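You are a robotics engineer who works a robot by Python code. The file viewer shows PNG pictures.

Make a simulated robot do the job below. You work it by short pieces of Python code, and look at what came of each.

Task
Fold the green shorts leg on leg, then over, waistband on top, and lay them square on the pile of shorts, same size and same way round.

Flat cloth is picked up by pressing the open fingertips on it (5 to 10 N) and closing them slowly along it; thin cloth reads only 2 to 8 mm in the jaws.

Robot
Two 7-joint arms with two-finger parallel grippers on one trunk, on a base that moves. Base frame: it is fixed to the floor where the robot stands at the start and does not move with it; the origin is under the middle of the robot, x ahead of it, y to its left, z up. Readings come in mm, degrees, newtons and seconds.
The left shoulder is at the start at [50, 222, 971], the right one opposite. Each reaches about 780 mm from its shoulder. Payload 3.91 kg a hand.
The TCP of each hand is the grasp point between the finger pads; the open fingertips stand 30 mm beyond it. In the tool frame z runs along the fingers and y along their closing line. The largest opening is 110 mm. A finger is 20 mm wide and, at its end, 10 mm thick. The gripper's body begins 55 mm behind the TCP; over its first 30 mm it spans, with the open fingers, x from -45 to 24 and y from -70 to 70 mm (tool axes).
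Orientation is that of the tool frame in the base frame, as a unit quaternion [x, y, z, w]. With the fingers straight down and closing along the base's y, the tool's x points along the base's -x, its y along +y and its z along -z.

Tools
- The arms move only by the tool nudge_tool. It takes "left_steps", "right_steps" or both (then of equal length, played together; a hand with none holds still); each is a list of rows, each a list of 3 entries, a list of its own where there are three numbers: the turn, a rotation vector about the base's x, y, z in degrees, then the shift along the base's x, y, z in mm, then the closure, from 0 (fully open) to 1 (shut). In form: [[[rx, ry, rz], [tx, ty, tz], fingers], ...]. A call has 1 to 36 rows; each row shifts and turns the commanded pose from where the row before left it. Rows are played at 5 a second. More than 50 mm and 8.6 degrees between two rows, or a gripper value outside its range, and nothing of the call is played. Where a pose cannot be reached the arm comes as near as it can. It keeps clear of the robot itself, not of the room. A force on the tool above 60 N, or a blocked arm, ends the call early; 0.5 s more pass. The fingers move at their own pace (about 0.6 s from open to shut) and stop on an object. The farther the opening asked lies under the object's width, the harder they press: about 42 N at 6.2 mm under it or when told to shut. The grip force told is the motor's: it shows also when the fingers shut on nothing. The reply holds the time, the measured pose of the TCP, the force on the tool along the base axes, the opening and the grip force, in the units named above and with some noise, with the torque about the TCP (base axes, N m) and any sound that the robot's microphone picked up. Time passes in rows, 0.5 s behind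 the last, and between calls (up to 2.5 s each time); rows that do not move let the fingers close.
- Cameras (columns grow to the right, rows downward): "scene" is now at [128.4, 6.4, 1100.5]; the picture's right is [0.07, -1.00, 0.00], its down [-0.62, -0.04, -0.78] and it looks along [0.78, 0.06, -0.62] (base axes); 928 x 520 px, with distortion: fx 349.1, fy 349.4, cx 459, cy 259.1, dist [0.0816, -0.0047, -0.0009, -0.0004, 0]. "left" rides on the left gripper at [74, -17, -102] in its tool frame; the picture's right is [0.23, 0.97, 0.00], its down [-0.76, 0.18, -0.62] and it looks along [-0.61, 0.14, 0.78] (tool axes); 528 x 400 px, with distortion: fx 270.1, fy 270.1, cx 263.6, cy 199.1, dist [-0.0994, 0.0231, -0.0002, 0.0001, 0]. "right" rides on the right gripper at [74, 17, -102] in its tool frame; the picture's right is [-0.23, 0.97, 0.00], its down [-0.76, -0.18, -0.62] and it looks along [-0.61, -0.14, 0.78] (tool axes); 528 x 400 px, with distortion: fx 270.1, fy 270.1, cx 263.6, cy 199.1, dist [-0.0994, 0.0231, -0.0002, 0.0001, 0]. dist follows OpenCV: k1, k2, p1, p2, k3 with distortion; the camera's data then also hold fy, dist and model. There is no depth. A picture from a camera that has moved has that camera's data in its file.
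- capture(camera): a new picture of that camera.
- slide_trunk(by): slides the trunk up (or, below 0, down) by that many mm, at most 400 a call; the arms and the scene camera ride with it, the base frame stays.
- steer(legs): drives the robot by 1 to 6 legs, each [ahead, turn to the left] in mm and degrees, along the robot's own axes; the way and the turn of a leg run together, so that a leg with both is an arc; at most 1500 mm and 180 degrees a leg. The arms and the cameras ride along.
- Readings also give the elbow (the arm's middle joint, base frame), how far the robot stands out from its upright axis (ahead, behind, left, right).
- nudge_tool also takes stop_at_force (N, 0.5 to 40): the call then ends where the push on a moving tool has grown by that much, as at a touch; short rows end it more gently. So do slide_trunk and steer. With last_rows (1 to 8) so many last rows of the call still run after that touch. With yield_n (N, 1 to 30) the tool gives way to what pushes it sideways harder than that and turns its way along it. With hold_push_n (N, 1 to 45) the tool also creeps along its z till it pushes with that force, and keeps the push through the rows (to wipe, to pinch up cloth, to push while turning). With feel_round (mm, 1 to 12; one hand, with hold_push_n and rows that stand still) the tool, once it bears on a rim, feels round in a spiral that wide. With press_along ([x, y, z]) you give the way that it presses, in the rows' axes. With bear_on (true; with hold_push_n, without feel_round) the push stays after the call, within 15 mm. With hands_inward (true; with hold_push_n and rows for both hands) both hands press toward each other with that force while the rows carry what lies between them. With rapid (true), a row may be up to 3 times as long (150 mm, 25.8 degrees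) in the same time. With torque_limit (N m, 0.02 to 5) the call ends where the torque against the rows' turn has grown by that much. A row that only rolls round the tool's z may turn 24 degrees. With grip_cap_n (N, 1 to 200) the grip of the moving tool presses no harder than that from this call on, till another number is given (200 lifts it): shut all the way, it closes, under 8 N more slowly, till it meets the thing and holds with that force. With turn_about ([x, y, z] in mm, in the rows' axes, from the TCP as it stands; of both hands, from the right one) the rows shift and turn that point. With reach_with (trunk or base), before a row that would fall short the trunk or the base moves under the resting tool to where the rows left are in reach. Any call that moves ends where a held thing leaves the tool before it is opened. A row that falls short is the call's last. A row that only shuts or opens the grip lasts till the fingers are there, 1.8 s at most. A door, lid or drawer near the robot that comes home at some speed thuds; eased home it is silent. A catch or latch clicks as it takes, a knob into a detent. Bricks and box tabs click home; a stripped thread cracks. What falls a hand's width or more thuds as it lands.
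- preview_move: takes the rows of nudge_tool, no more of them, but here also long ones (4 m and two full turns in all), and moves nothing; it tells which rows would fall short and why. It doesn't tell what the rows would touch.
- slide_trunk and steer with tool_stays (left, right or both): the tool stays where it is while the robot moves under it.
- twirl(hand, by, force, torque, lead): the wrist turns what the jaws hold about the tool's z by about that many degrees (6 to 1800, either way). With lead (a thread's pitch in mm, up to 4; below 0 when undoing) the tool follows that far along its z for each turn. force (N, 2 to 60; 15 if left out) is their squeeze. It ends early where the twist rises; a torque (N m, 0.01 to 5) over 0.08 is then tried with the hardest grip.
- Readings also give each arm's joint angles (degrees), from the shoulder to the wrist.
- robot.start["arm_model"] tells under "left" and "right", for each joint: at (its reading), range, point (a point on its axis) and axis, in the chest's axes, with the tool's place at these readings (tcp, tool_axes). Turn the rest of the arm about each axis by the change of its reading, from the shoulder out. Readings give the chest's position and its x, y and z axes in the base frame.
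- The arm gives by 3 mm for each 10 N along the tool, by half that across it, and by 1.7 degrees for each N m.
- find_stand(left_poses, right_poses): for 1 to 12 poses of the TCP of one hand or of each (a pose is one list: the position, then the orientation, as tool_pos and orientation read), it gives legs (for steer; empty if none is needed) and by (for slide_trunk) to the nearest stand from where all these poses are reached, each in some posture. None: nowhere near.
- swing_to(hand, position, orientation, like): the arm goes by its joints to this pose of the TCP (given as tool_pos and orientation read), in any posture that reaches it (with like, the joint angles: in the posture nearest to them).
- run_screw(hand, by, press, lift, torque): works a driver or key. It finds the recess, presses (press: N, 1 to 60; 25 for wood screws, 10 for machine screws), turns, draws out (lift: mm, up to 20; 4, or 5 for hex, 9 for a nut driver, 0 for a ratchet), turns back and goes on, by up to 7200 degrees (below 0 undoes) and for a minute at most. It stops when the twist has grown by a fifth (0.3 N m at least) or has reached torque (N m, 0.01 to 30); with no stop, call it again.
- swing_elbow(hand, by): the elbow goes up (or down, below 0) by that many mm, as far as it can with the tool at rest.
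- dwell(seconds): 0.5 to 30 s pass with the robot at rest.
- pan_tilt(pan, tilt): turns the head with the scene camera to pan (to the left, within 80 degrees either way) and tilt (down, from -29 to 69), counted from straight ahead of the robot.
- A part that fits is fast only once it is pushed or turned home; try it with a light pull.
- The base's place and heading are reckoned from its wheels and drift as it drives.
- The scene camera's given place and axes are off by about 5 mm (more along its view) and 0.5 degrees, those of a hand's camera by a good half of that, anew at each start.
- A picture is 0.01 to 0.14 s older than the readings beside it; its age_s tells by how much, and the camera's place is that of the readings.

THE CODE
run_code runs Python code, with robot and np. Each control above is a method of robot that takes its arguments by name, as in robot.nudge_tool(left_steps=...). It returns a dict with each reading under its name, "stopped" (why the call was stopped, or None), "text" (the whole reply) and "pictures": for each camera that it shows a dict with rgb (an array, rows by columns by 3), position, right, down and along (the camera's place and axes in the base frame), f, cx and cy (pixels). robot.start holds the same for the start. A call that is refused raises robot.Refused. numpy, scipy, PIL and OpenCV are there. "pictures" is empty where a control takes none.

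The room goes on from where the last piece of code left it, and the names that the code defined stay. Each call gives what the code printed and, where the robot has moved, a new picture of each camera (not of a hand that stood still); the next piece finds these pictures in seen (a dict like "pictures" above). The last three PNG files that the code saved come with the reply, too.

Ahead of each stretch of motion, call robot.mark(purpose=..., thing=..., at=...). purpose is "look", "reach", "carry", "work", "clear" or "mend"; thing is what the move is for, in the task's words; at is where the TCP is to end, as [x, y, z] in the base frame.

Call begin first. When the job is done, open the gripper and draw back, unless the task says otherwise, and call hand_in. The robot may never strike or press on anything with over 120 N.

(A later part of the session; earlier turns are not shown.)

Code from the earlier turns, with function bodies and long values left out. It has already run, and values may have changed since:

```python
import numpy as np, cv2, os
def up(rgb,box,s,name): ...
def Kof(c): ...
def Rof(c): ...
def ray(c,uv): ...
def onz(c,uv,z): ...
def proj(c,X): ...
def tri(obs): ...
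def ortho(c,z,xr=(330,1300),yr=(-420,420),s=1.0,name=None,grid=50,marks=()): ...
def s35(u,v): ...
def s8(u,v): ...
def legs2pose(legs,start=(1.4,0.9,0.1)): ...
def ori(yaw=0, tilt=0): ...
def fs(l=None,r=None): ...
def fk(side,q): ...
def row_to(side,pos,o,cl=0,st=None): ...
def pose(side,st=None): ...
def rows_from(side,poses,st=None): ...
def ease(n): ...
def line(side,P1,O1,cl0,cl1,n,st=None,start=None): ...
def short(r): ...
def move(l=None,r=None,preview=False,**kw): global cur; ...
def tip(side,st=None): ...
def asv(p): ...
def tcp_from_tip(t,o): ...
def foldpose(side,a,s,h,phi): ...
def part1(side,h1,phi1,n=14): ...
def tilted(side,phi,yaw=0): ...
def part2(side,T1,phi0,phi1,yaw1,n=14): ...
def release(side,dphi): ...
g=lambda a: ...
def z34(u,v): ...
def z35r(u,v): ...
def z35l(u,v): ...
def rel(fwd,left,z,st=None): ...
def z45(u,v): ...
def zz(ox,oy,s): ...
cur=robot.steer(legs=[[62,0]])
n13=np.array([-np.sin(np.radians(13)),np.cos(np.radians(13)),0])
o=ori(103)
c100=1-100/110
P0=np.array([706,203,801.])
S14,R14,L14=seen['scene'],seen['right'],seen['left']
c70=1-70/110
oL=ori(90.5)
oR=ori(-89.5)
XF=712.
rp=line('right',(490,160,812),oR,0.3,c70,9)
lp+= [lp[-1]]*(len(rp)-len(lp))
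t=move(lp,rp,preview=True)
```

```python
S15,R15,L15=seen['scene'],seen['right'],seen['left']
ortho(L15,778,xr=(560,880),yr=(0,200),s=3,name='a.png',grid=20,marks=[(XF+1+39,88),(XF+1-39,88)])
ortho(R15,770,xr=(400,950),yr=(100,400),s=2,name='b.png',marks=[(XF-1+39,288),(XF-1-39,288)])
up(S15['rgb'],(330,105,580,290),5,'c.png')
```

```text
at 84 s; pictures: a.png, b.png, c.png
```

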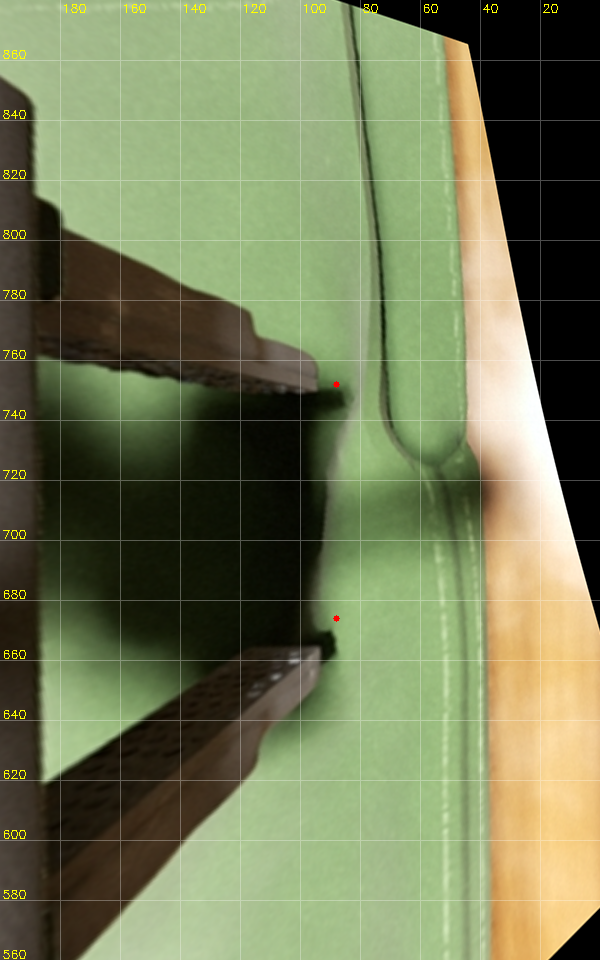

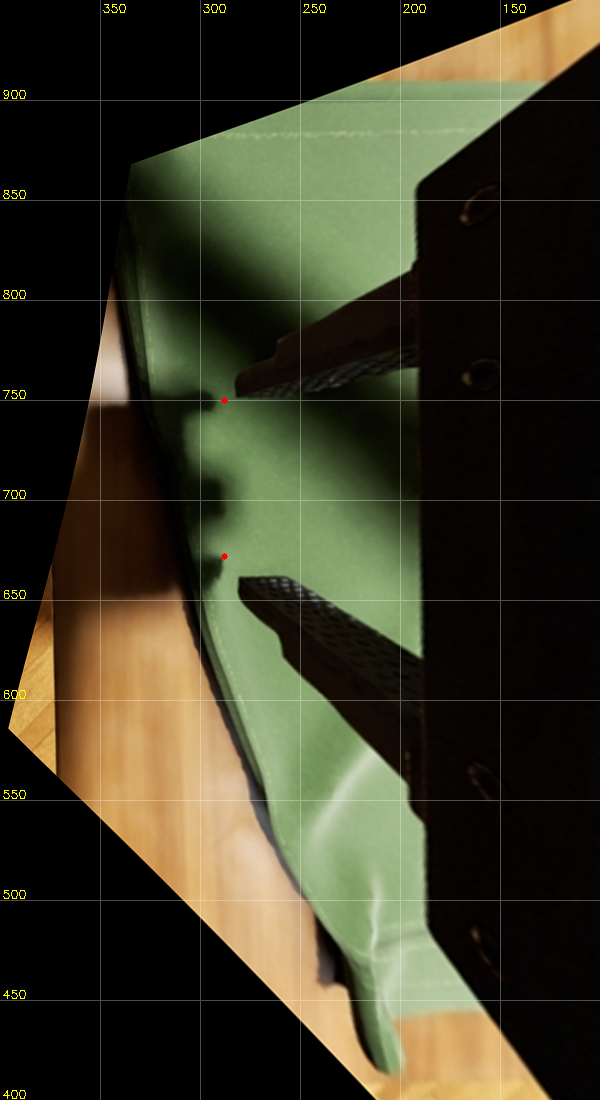

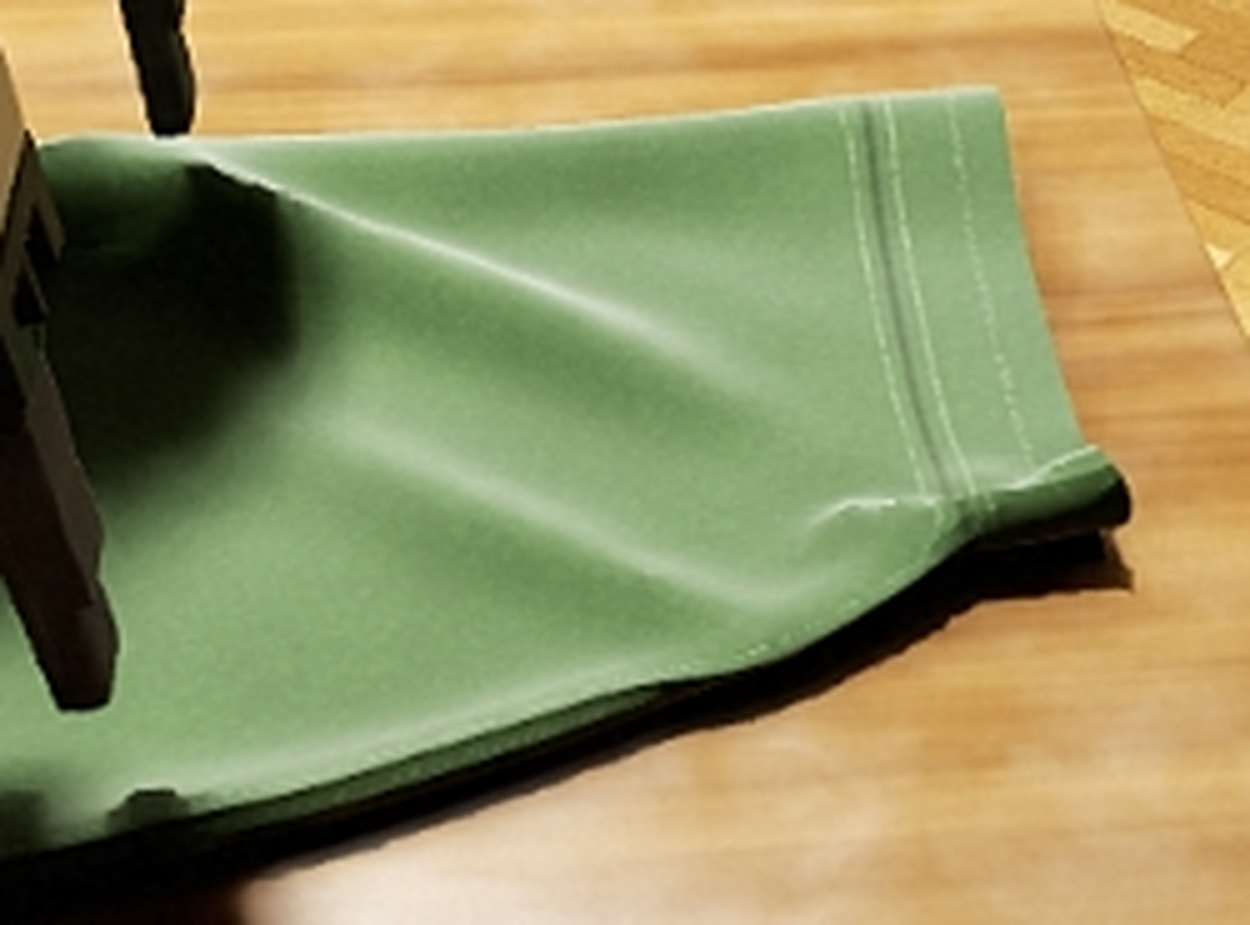

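```python
robot.mark(purpose='reach',thing='green shorts, cross-fold line',at=[XF-1,288,796])
lp=line('left',(XF+1,94,803),oL,c70,c70,4); rp=line('right',(XF-1,288,803),oR,c70,c70,4)
move(lp,rp)
rows=[[[0,0,0],[0,0,-2.0],c70]]*7
cur=robot.nudge_tool(left_steps=rows,right_steps=rows,stop_at_force=6); short(cur)
```

```text
t 85.2 stopped None base [574.8, 650.3, -93.6]
left [712.7, 94.1, 802.9] [0.71, -0.704, -0.001, -0.002] F [-2.0, -2.5, -2.5] w 69.0 g 0.0 q [109.5, 24.7, -120.6, 71.0, -65.2, 76.4, 42.3] el [887.0, 315.0, 1054.0]
right [711.7, 288.1, 802.9] [0.705, 0.71, -0.001, 0.001] F [0.3, 1.6, -6.8] w 69.6 g 0.1 q [105.3, -15.2, -101.5, 76.2, -71.8, 79.0, -95.7] el [431.0, 334.0, 1042.0]
["left joints allow a turn about the tool's z of: [210.0, -140.0]", "right joints allow a turn about the tool's z of: [170.0, -70.0]", 'stops so far: 1']
t 87.2 stopped stopped in row 7 (right hand): the force on the tool changed by as much as was asked; the commanded pose now lies on the row's line, as far along as the tool got base [574.8, 650.3, -93.6]
left [712.6, 93.5, 795.3] [0.71, -0.704, -0.001, -0.002] F [-0.2, 1.4, 0.8] w 69.0 g 0.0 q [108.7, 24.6, -120.7, 70.9, -65.8, 75.5, 42.4] el [886.0, 313.0, 1050.0]
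right [711.4, 287.7, 795.3] [0.705, 0.71, -0.001, 0.001] F [0.0, 0.4, 0.1] w 69.3 g 0.1 q [105.4, -15.5, -103.1, 76.2, -71.2, 77.4, -95.9] el [432.0, 335.0, 1042.0]
["left joints allow a turn about the tool's z of: [210.0, -140.0]", "right joints allow a turn about the tool's z of: [170.0, -70.0]", 'stops so far: 1', "stopped in row 7 (right hand): the force on the tool changed by as much as was asked; the commanded pose now lies on the row's line, as far along as the tool got"]
at 87 s; pictures: scene, right, left
```

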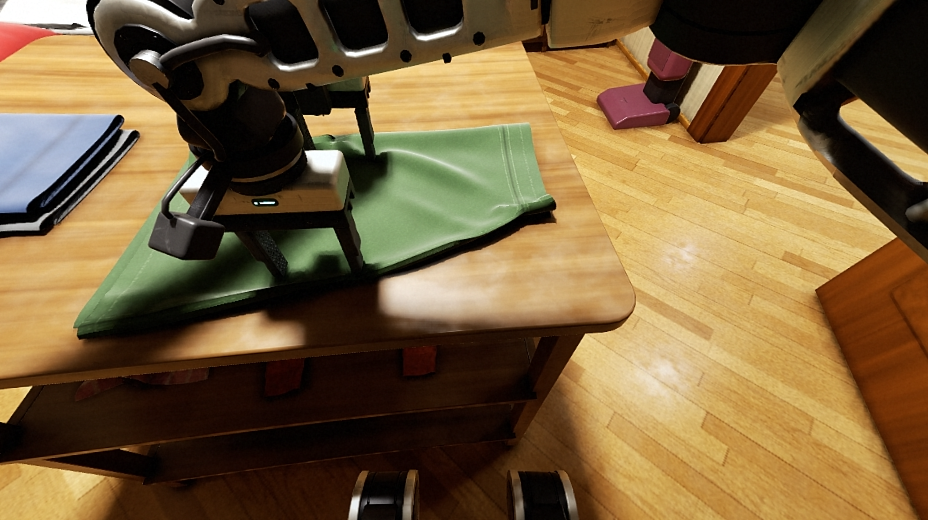

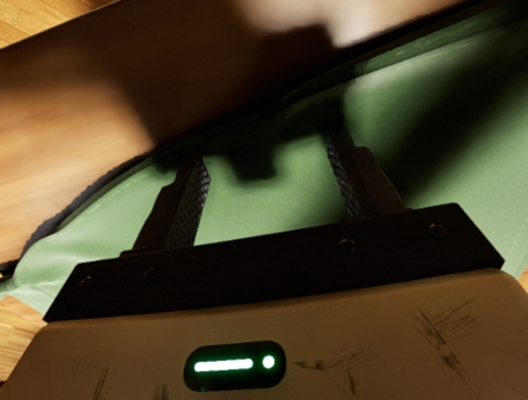

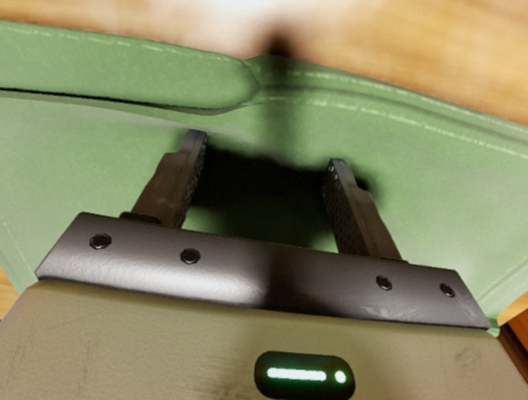

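```python
robot.mark(purpose='work',thing='green shorts, pinch up the cross-fold line',at=[XF-1,288,794])
rows=[[[0,0,0],[0,0,0],c70]]*4
for k in range(1,15): rows.append([[0,0,0],[0,0,0],c70+(1-c70)*k/14])
rows+=[[[0,0,0],[0,0,0],1.0]]*2
cur=robot.nudge_tool(left_steps=rows,right_steps=rows,hold_push_n=8); short(cur)
```

```text
t 92.3 stopped stopped in row 14 (left hand): the held thing left the tool; the commanded pose is now the measured one base [574.8, 650.4, -93.6]
left [711.6, 92.9, 795.3] [0.71, -0.705, -0.001, -0.001] F [1.4, 2.8, 1.6] w 18.3 g 1.4 q [108.5, 24.5, -120.5, 70.7, -65.9, 75.5, 42.4] el [886.0, 313.0, 1050.0]
right [711.6, 287.5, 795.3] [0.704, 0.71, 0.001, 0.006] F [0.8, -0.1, 1.8] w 18.8 g 1.1 q [105.3, -15.1, -102.9, 76.7, -71.6, 76.8, -95.8] el [430.0, 334.0, 1041.1]
["left joints allow a turn about the tool's z of: [210.0, -140.0]", "right joints allow a turn about the tool's z of: [170.0, -70.0]", 'stops so far: 1', 'stopped in row 14 (left hand): the held thing left the tool; the commanded pose is now the measured one']
at 92 s; pictures: scene, right, left
```

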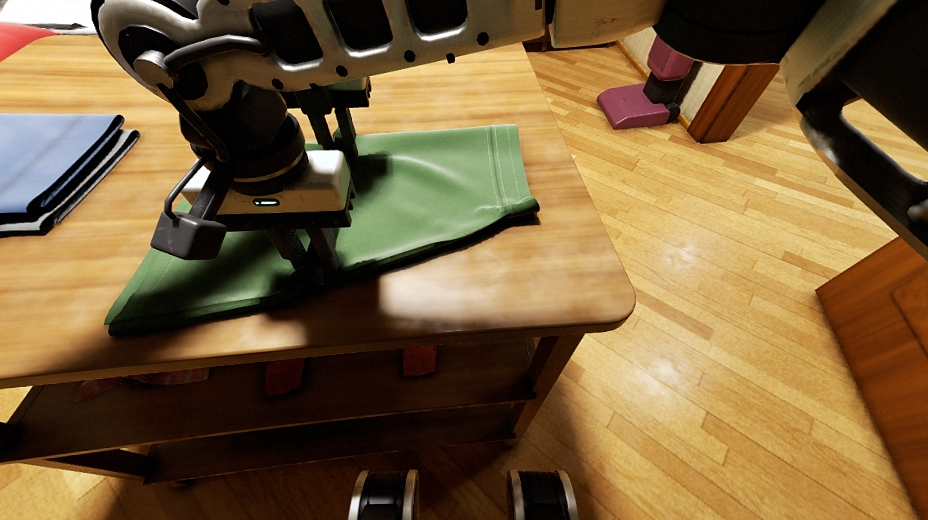

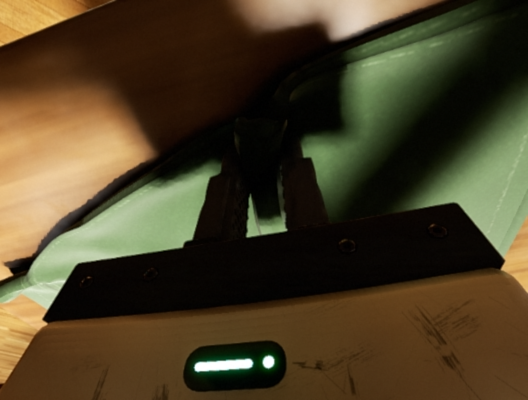

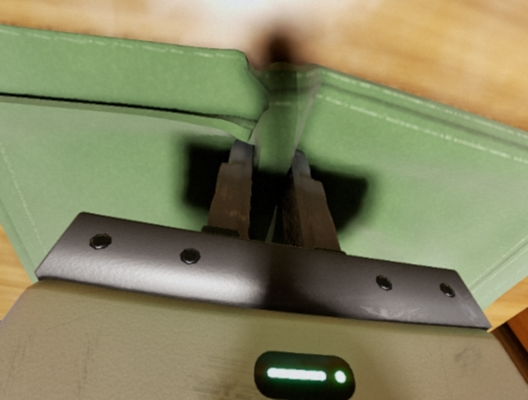

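```python
robot.mark(purpose='work',thing='green shorts, pinch up the cross-fold line',at=[XF-1,288,794])
c18=1-18.5/110
rows=[[[0,0,0],[0,0,0],c] for c in (c18,c18+0.04,c18+0.08,c18+0.12,1.0,1.0,1.0)]
cur=robot.nudge_tool(left_steps=rows,right_steps=rows,hold_push_n=6); short(cur)
S16=robot.capture(camera='scene')['pictures']['scene']; R16=robot.capture(camera='right')['pictures']['right']; L16=robot.capture(camera='left')['pictures']['left']
g=lambda a,p=0.5:(255*(np.asarray(a)/255.)**p)
up(g(S16['rgb']),(220,210,420,330),6,'c.png'); up(g(R16['rgb']),(160,60,380,250),5,'a.png'); up(g(L16['rgb'],0.8),(160,30,380,250),4,'b.png')
```

```text
t 103.9 stopped None base [574.8, 650.3, -93.6]
left [711.4, 93.0, 794.8] [0.709, -0.705, -0.001, -0.001] F [0.5, 2.0, 5.5] w 11.3 g 42.2 q [108.3, 24.6, -120.4, 70.7, -66.1, 75.5, 42.4] el [886.0, 313.0, 1049.0]
right [711.8, 287.4, 794.7] [0.705, 0.709, 0.004, 0.006] F [-2.0, -0.9, 5.5] w 9.3 g 41.7 q [105.0, -15.0, -102.9, 76.6, -71.7, 76.8, -95.9] el [430.0, 334.0, 1040.0]
["left joints allow a turn about the tool's z of: [210.0, -140.0]", "right joints allow a turn about the tool's z of: [180.0, -70.0]", 'stops so far: 1']
at 104 s; pictures: scene, right, left, c.png, a.png, b.png
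```

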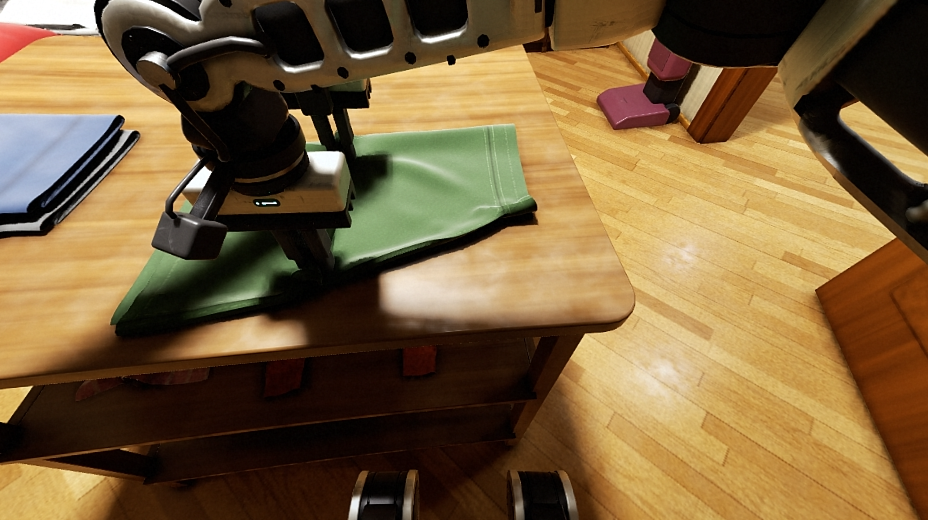

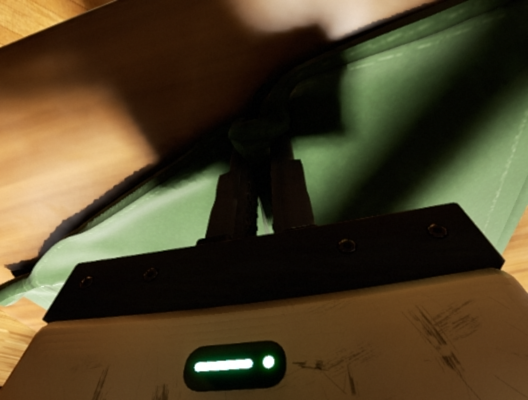

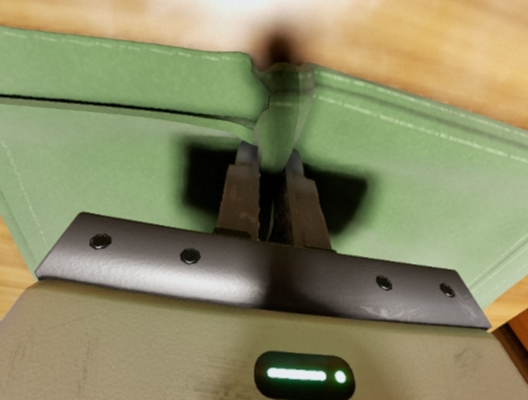

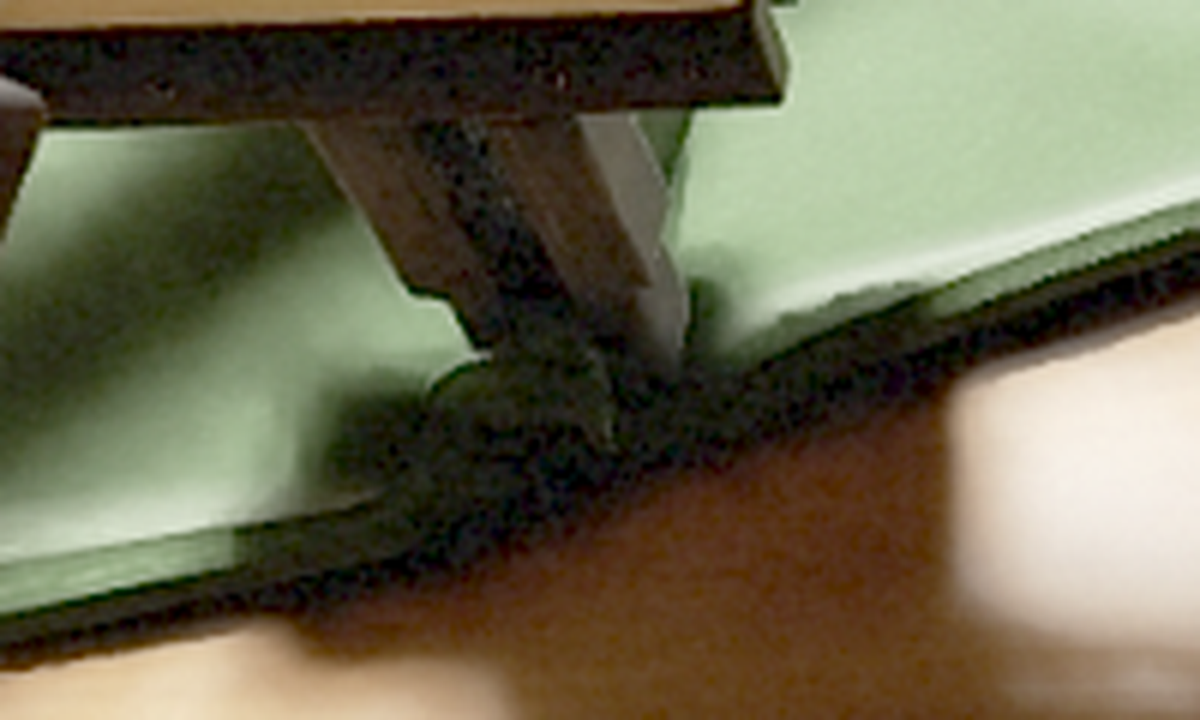

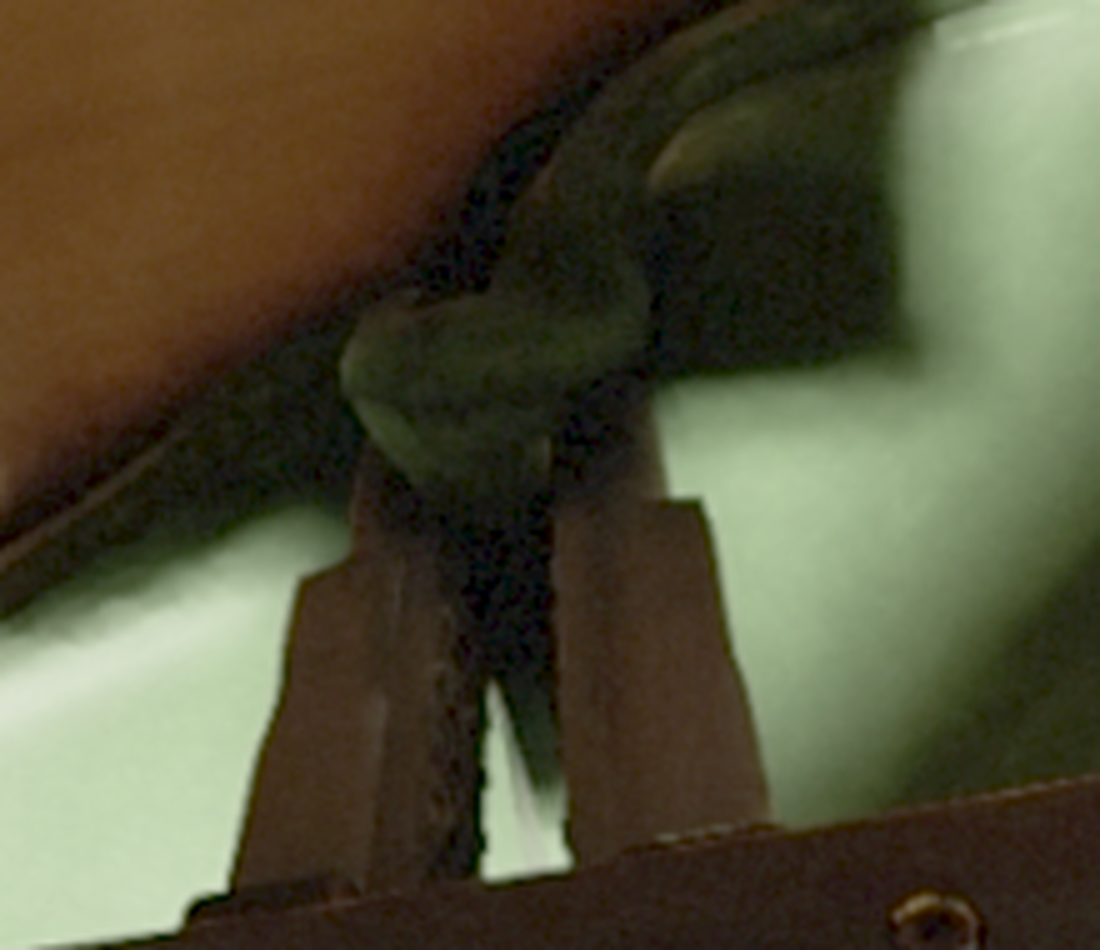

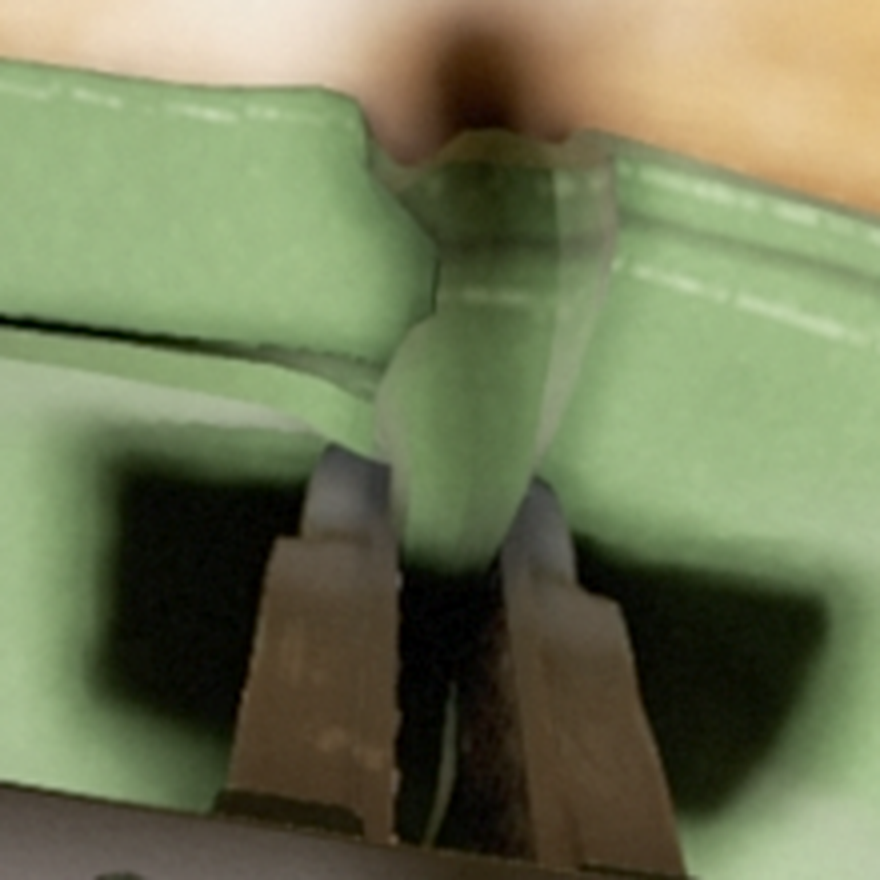

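```python
robot.mark(purpose='work',thing='green shorts, fold over at the cross line',at=[XF,288,895])
lp=line('left',(XF+1,93,895),oL,1,1,8); rp=line('right',(XF-1,288,895),oR,1,1,8)
move(lp,rp)
```

```text
t 105.9 stopped None base [574.8, 650.3, -93.6]
left [713.4, 93.2, 891.1] [0.709, -0.705, -0.001, -0.002] F [-0.5, 1.1, -1.1] w 11.0 g 41.6 q [116.2, 23.9, -116.2, 66.3, -62.2, 87.3, 39.9] el [883.0, 325.9, 1087.0]
right [710.6, 287.9, 892.1] [0.702, 0.712, -0.002, 0.001] F [2.0, 0.1, -5.3] w 9.3 g 42.3 q [113.6, -14.5, -93.8, 72.0, -65.5, 88.2, -99.0] el [428.0, 348.0, 1083.0]
["left joints allow a turn about the tool's z of: [210.0, -140.0]", "right joints allow a turn about the tool's z of: [170.0, -70.0]", 'stops so far: 1']
at 106 s; pictures: scene, right, left
```

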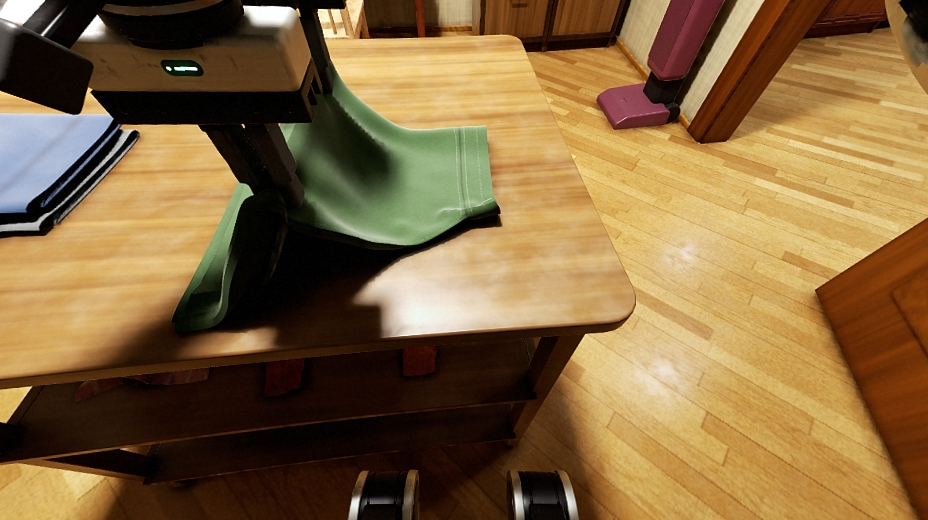

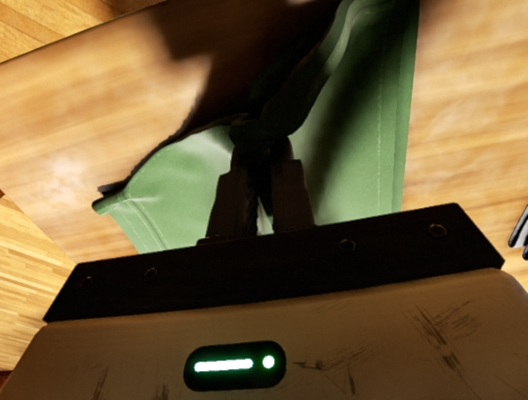

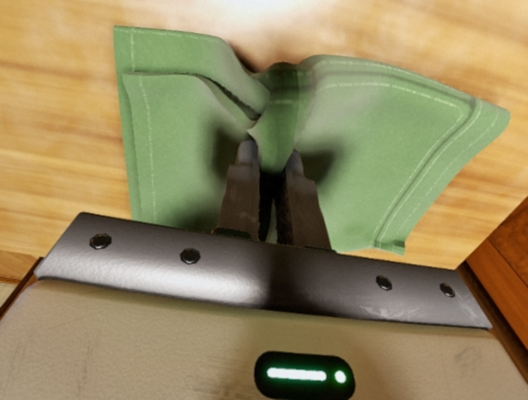

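```python
robot.mark(purpose='work',thing='green shorts, fold over at the cross line',at=[XF,288,1102])
cur=robot.slide_trunk(by=210); short(cur); print(cur['chest position'],cur['trunk travel left (down, up)'])
```

```text
t 108.9 stopped None base [574.8, 650.3, -93.6]
left [713.2, 92.3, 1099.8] [0.709, -0.705, -0.001, -0.002] F [1.1, 3.9, -2.1] w 11.0 g 42.5 q [116.6, 23.5, -117.1, 66.0, -61.4, 86.9, 39.5] el [881.0, 326.0, 1298.0]
right [711.0, 287.4, 1100.8] [0.702, 0.712, -0.002, 0.0] F [1.6, -0.1, -4.5] w 9.3 g 42.2 q [114.1, -14.6, -94.5, 71.9, -64.8, 87.7, -99.3] el [429.0, 349.0, 1295.0]
['stops so far: 1']
[575.5, 649.1, 1180.8] [-423.0, 59.0]
at 109 s; pictures: scene, right, left
```

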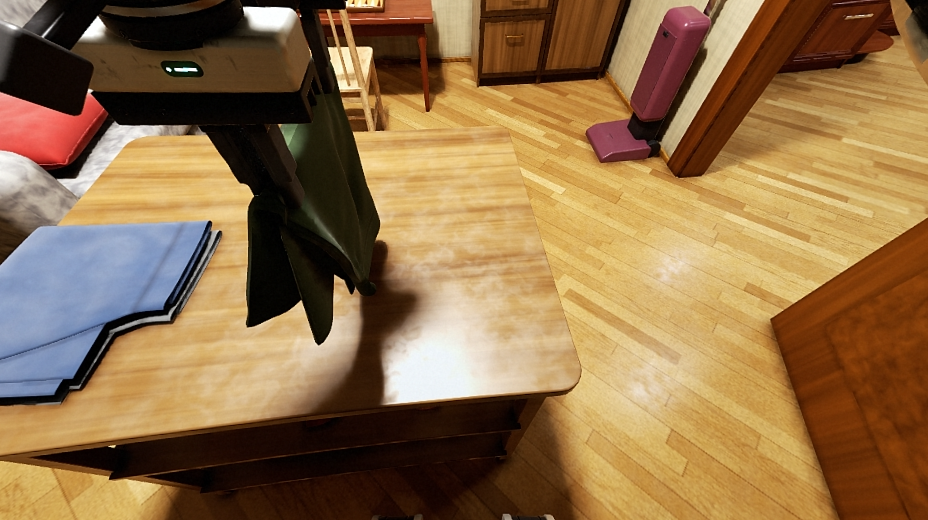

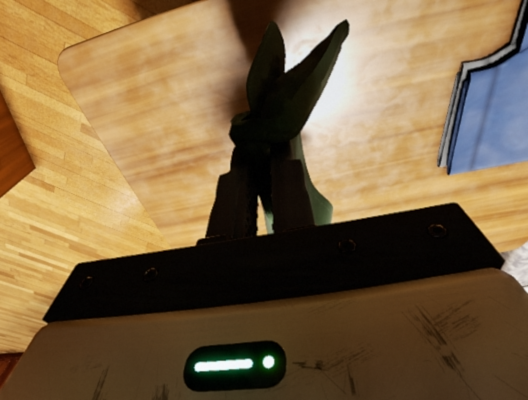

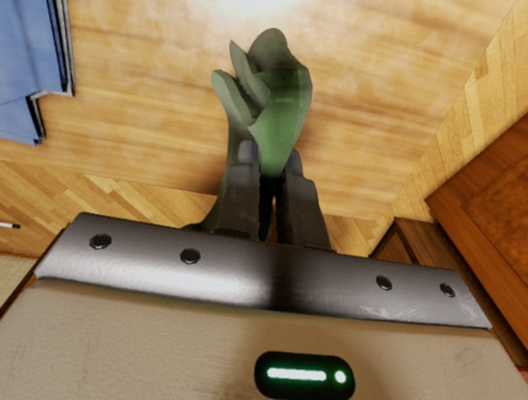

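```python
S17,R17,L17=seen['scene'],seen['right'],seen['left']
up(g(S17['rgb'],0.5),(220,80,400,360),4,'c.png'); up(g(R17['rgb'],0.5),(190,0,390,250),4.4,'a.png'); up(g(L17['rgb'],0.8),(160,10,380,250),4.4,'b.png')
print('outer hem corner',tri([(S17,(247,326)),(R17,(346,21))]))
print('inner-leg hem corner',tri([(S17,(319,344)),(R17,(273,21))]))
for uv in((370,294),(351,293)):
    print('waist side',uv,[onz(S17,uv,z).round().tolist() for z in (820,830,840)])
print('waist centre',tri([(S17,(380,222)),(L17,(272,28))]))
```

```text
outer hem corner (array([793.8, 327.3, 926.7]), [0.02790632527857718, 0.027906325278460493])
inner-leg hem corner (array([729.5, 335.5, 882.9]), [1.6970110437594446, 1.6970110437594994])
waist side (370, 294) [[690.0, 225.0, 820.0], [687.0, 231.0, 830.0], [685.0, 238.0, 840.0]]
waist side (351, 293) [[720.0, 221.0, 820.0], [716.0, 227.0, 830.0], [713.0, 234.0, 840.0]]
waist centre (array([701.9,  50.7, 800.4]), [11.384287524120909, 11.384287524120932])
at 109 s; pictures: c.png, a.png, b.png
```

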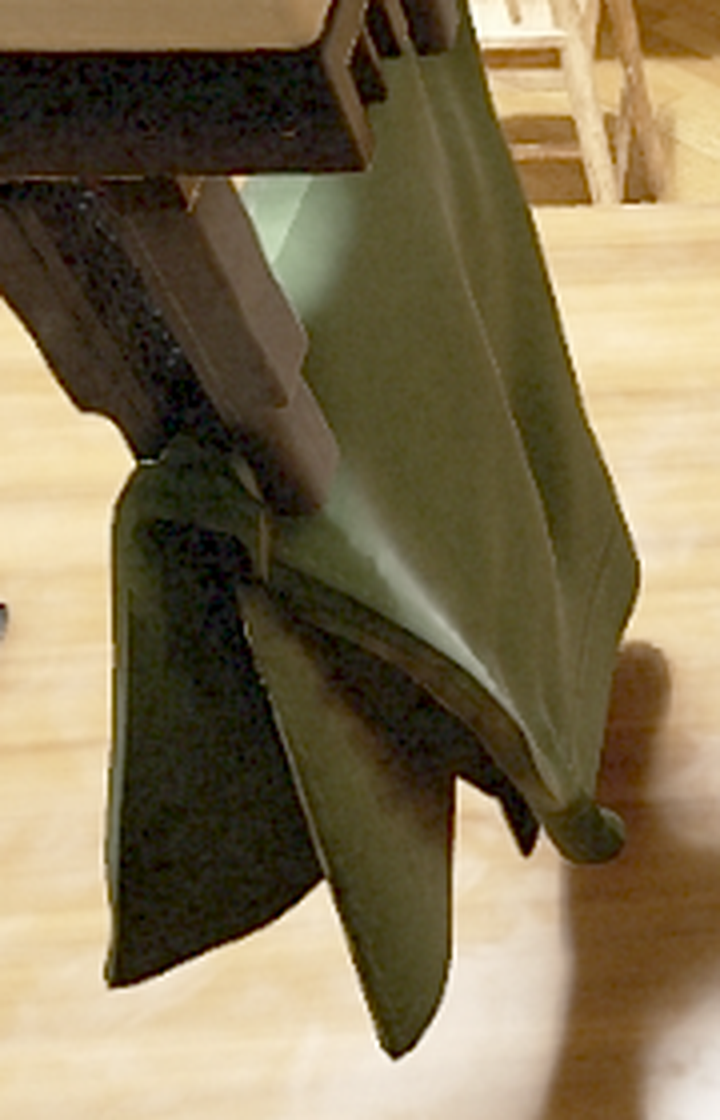

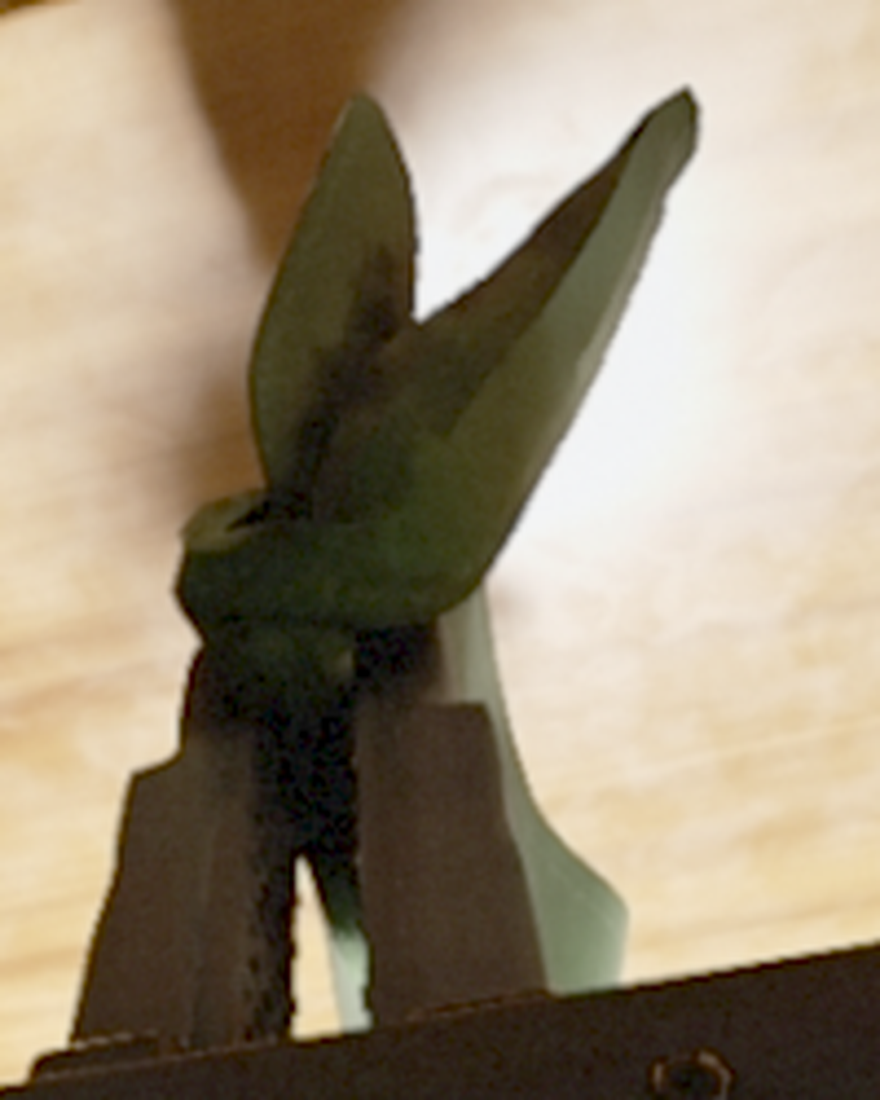

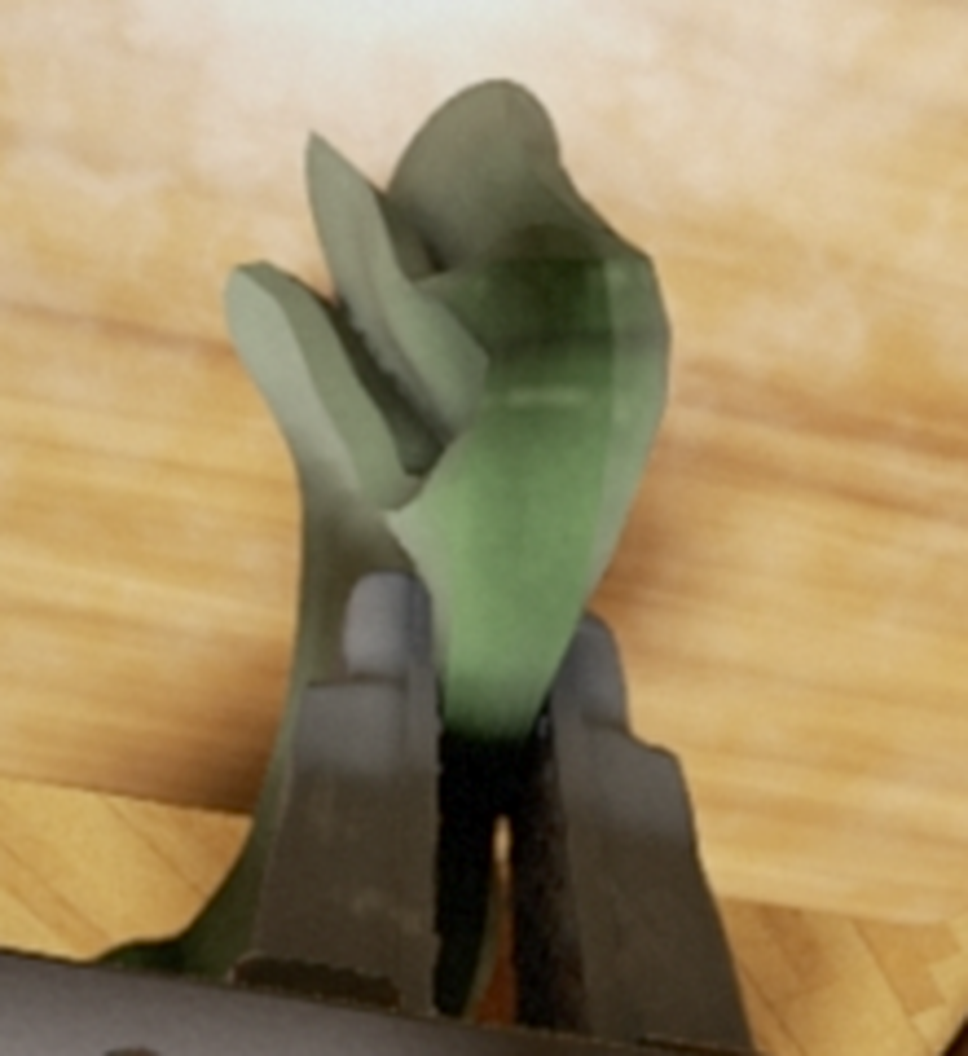

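```python
legs=[[-85,25],[0,69.5],[500,0],[50,-90]]
for k in (1,2,3,4): print(legs2pose(legs[:k],cur['robot x, y, heading']))
robot.mark(purpose='carry',thing='green shorts, to the pile',at=[1240,300,1100])
cur=robot.steer(legs=legs); short(cur)
```

```text
[561.8 733.6 -68.6]
[561.8 733.6   0.9]
[1061.7  741.5    0.9]
[1094.   710.1  -89.1]
t 120.4 stopped None base [1092.6, 710.0, -88.9]
left [1277.8, 168.1, 1100.6] [0.735, -0.678, 0.001, -0.001] F [1.3, 2.9, -1.4] w 8.4 g 33.2 q [116.7, 23.7, -117.0, 66.5, -61.8, 86.7, 39.9] el [1429.0, 414.0, 1298.0]
right [1260.5, 362.6, 1101.1] [0.674, 0.738, -0.002, 0.0] F [0.3, -0.2, -3.9] w 9.0 g 42.1 q [114.1, -14.6, -94.4, 72.0, -64.9, 87.8, -99.2] el [975.0, 402.0, 1295.0]
['stops so far: 1']
at 120 s; pictures: scene, right, left
```

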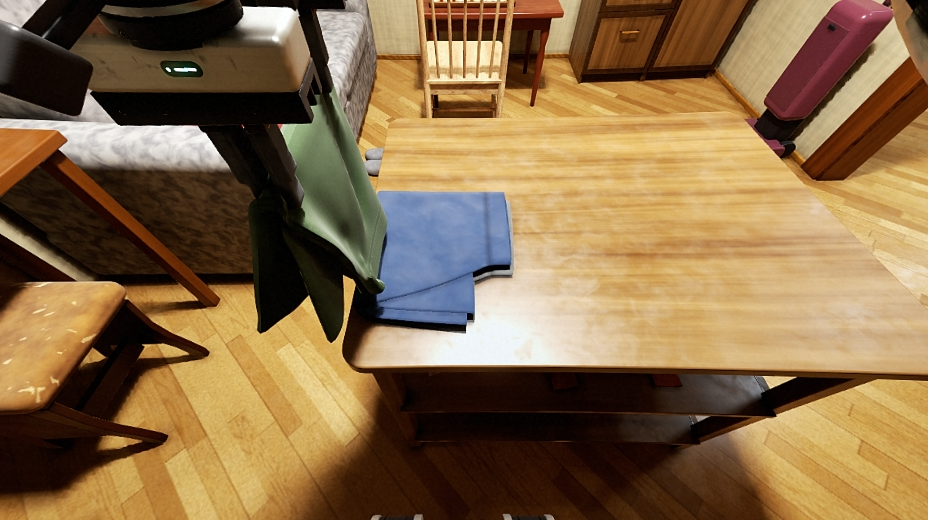

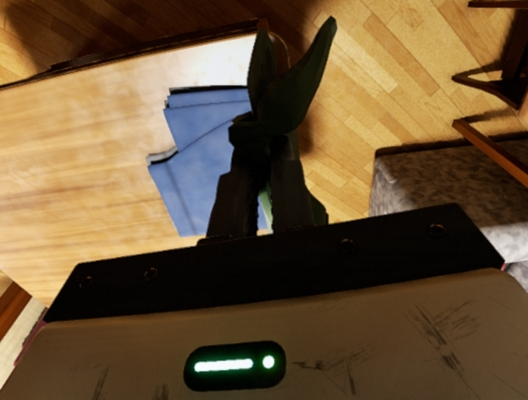

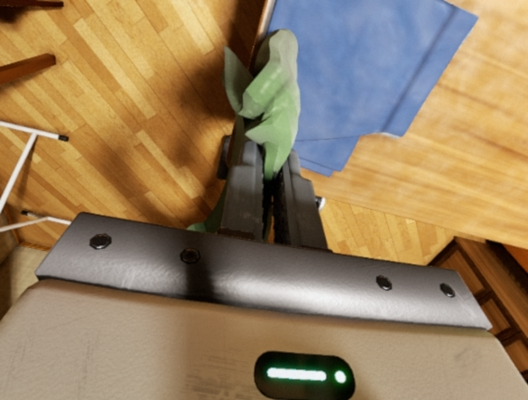

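```python
S18,R18,L18=seen['scene'],seen['right'],seen['left']
up(g(S18['rgb'],0.5),(220,60,400,360),3.6,'c.png'); up(g(L18['rgb'],0.9),(160,10,380,250),4.4,'b.png')
print('wC',tri([(S18,(504,193)),(L18,(477,16)),(R18,(180,236))]))
print('wS',tri([(S18,(510,265)),(L18,(403,136)),(R18,(148,166))]))
print('hem',tri([(S18,(473,314)),(L18,(341,171)),(R18,(164,109))]))
ortho(S18,793,xr=(940,1360),yr=(-60,420),s=2.2,name='a.png')
```

```text
wC (array([1014.7,   17.2,  779.7]), [6.141705445740008, 3.107957490367121, 3.206743730985218])
wS (array([1014.7,  208.7,  780.4]), [3.139522829332921, 2.2914151723299008, 4.972066568499312])
hem (array([1083.4,  308.6,  778.3]), [2.9283671075104314, 2.2450355990101922, 4.64553378406173])
at 120 s; pictures: c.png, b.png, a.png
```

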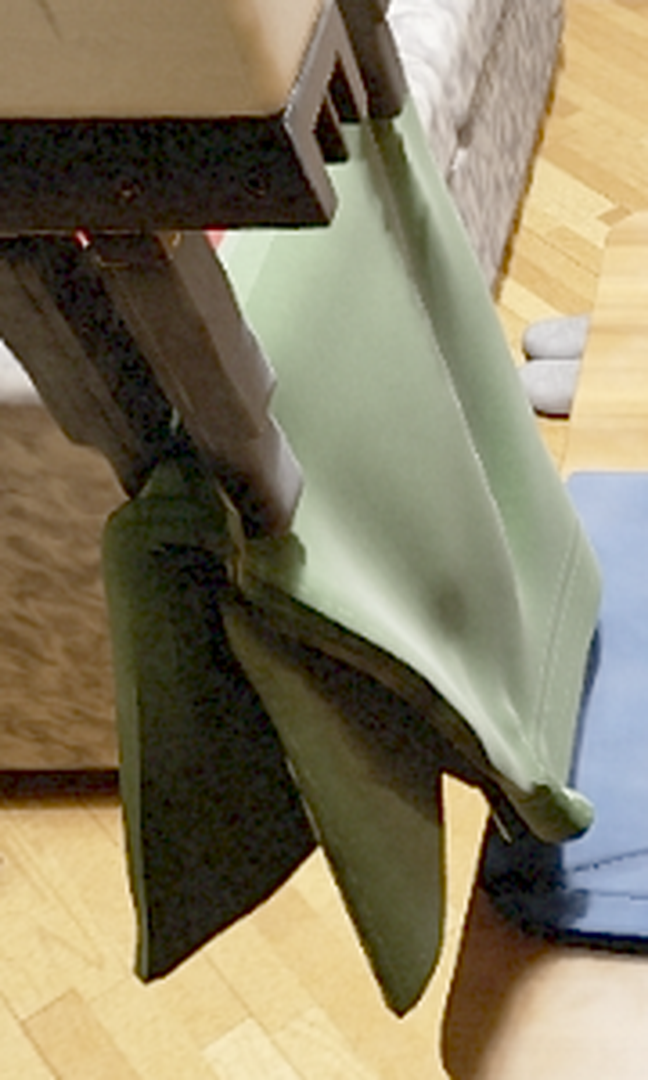

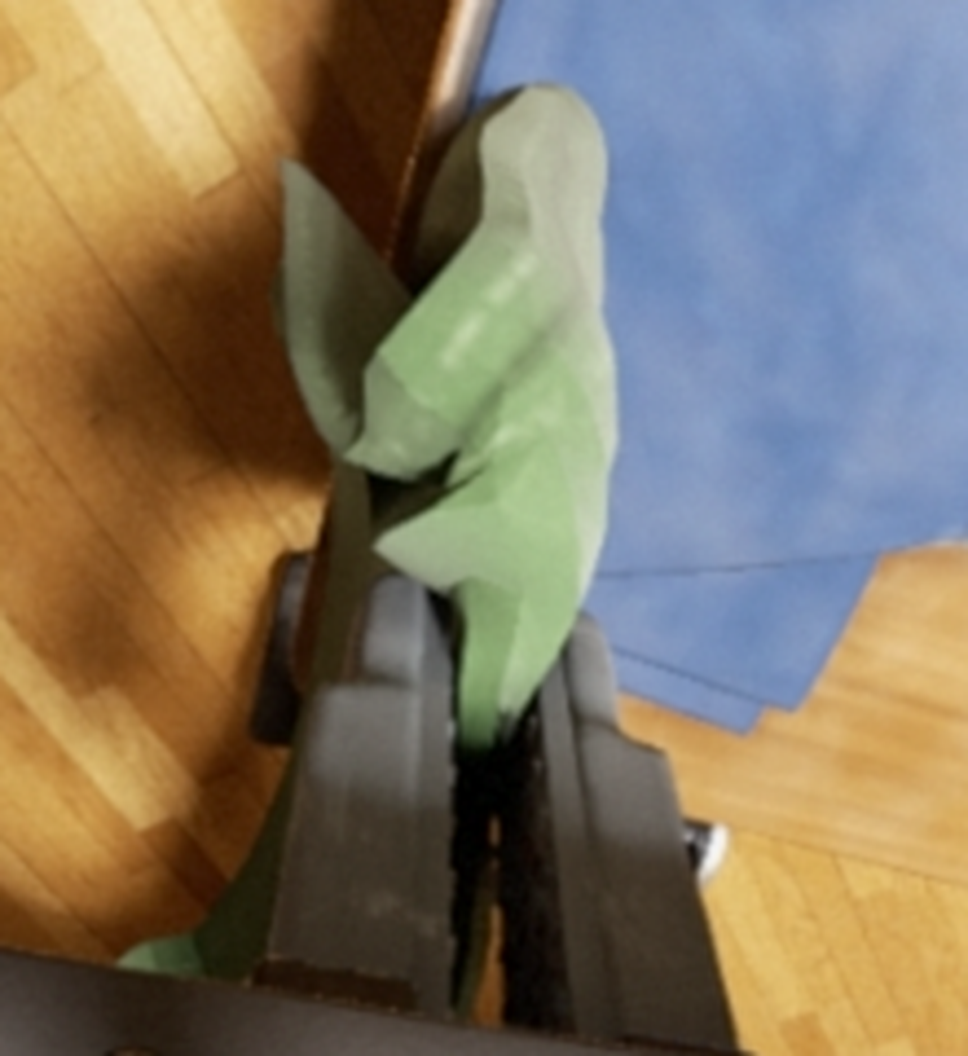

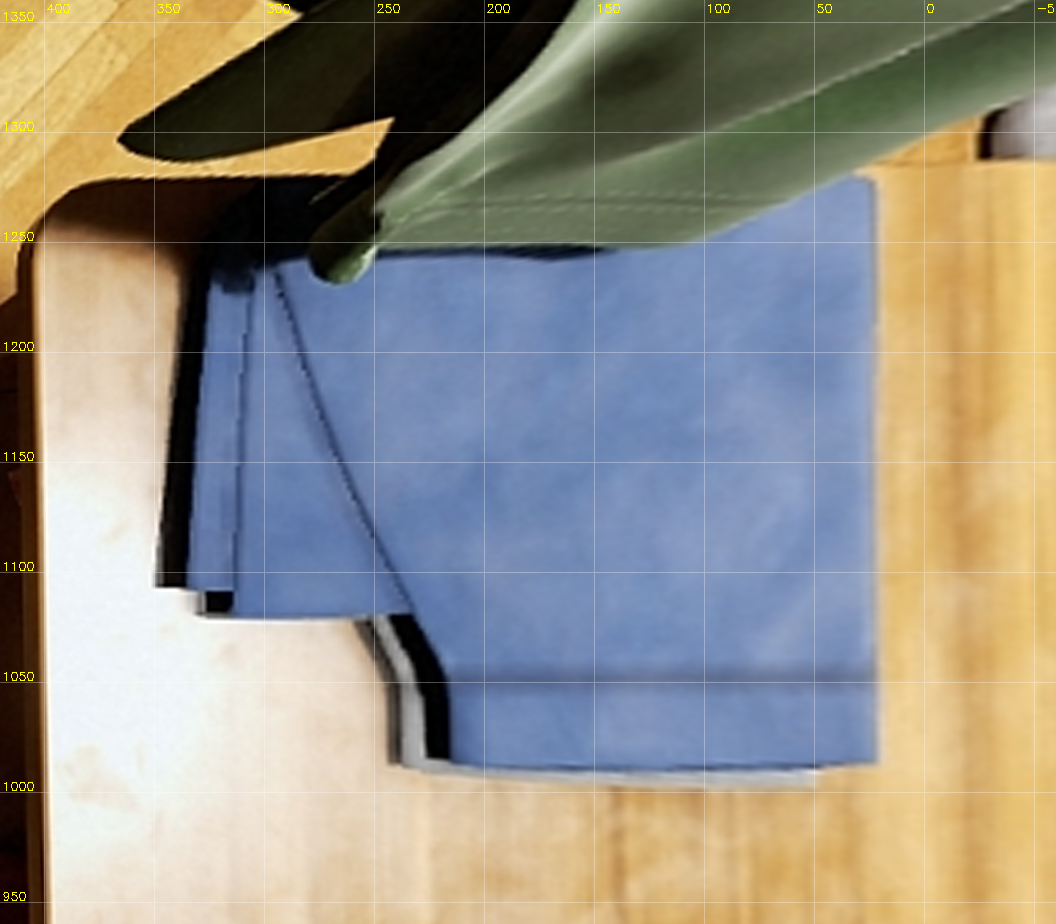

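```python
print('wC',tri([(L18,(477,16)),(R18,(180,236))]),'wS',tri([(L18,(403,136)),(R18,(148,166))]),'hem',tri([(L18,(341,171)),(R18,(164,109))]))
print('leg feet',onz(S18,(418,446),0),'table edge',onz(S18,(600,369),762))
robot.mark(purpose='carry',thing='green shorts, to the pile',at=[1261,305,1101])
cur=robot.steer(legs=[[58,0]]); short(cur)
```

```text
wC (array([1017.8,   19.4,  779.4]), [0.29660092147486805, 0.2966009214749232]) wS (array([1018.1,  209.4,  782.9]), [3.332584790667886, 3.332584790667781]) hem (array([1086.7,  308.4,  781.9]), [2.9835545984621388, 2.983554598462184])
leg feet [1236.5  358.5    0. ] table edge [888.1 389.9 762. ]
t 123.8 stopped stopped in leg 1: the robot was blocked (the scanner: something stands in the base's way); the commanded pose is now the measured one base [1100.9, 670.0, -89.2]
left [1278.3, 125.1, 1100.2] [0.735, -0.678, 0.001, -0.001] F [1.5, 3.0, -1.0] w 8.4 g 33.7 q [116.7, 23.8, -117.0, 66.6, -61.8, 86.6, 39.9] el [1430.0, 371.0, 1298.0]
right [1261.0, 319.4, 1100.9] [0.674, 0.738, -0.002, 0.0] F [0.0, 0.0, -2.3] w 9.0 g 41.8 q [114.0, -14.6, -94.4, 72.0, -64.9, 87.7, -99.2] el [975.0, 359.0, 1295.0]
['stops so far: 2', "stopped in leg 1: the robot was blocked (the scanner: something stands in the base's way); the commanded pose is now the measured one"]
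at 124 s; pictures: scene, right, left
```

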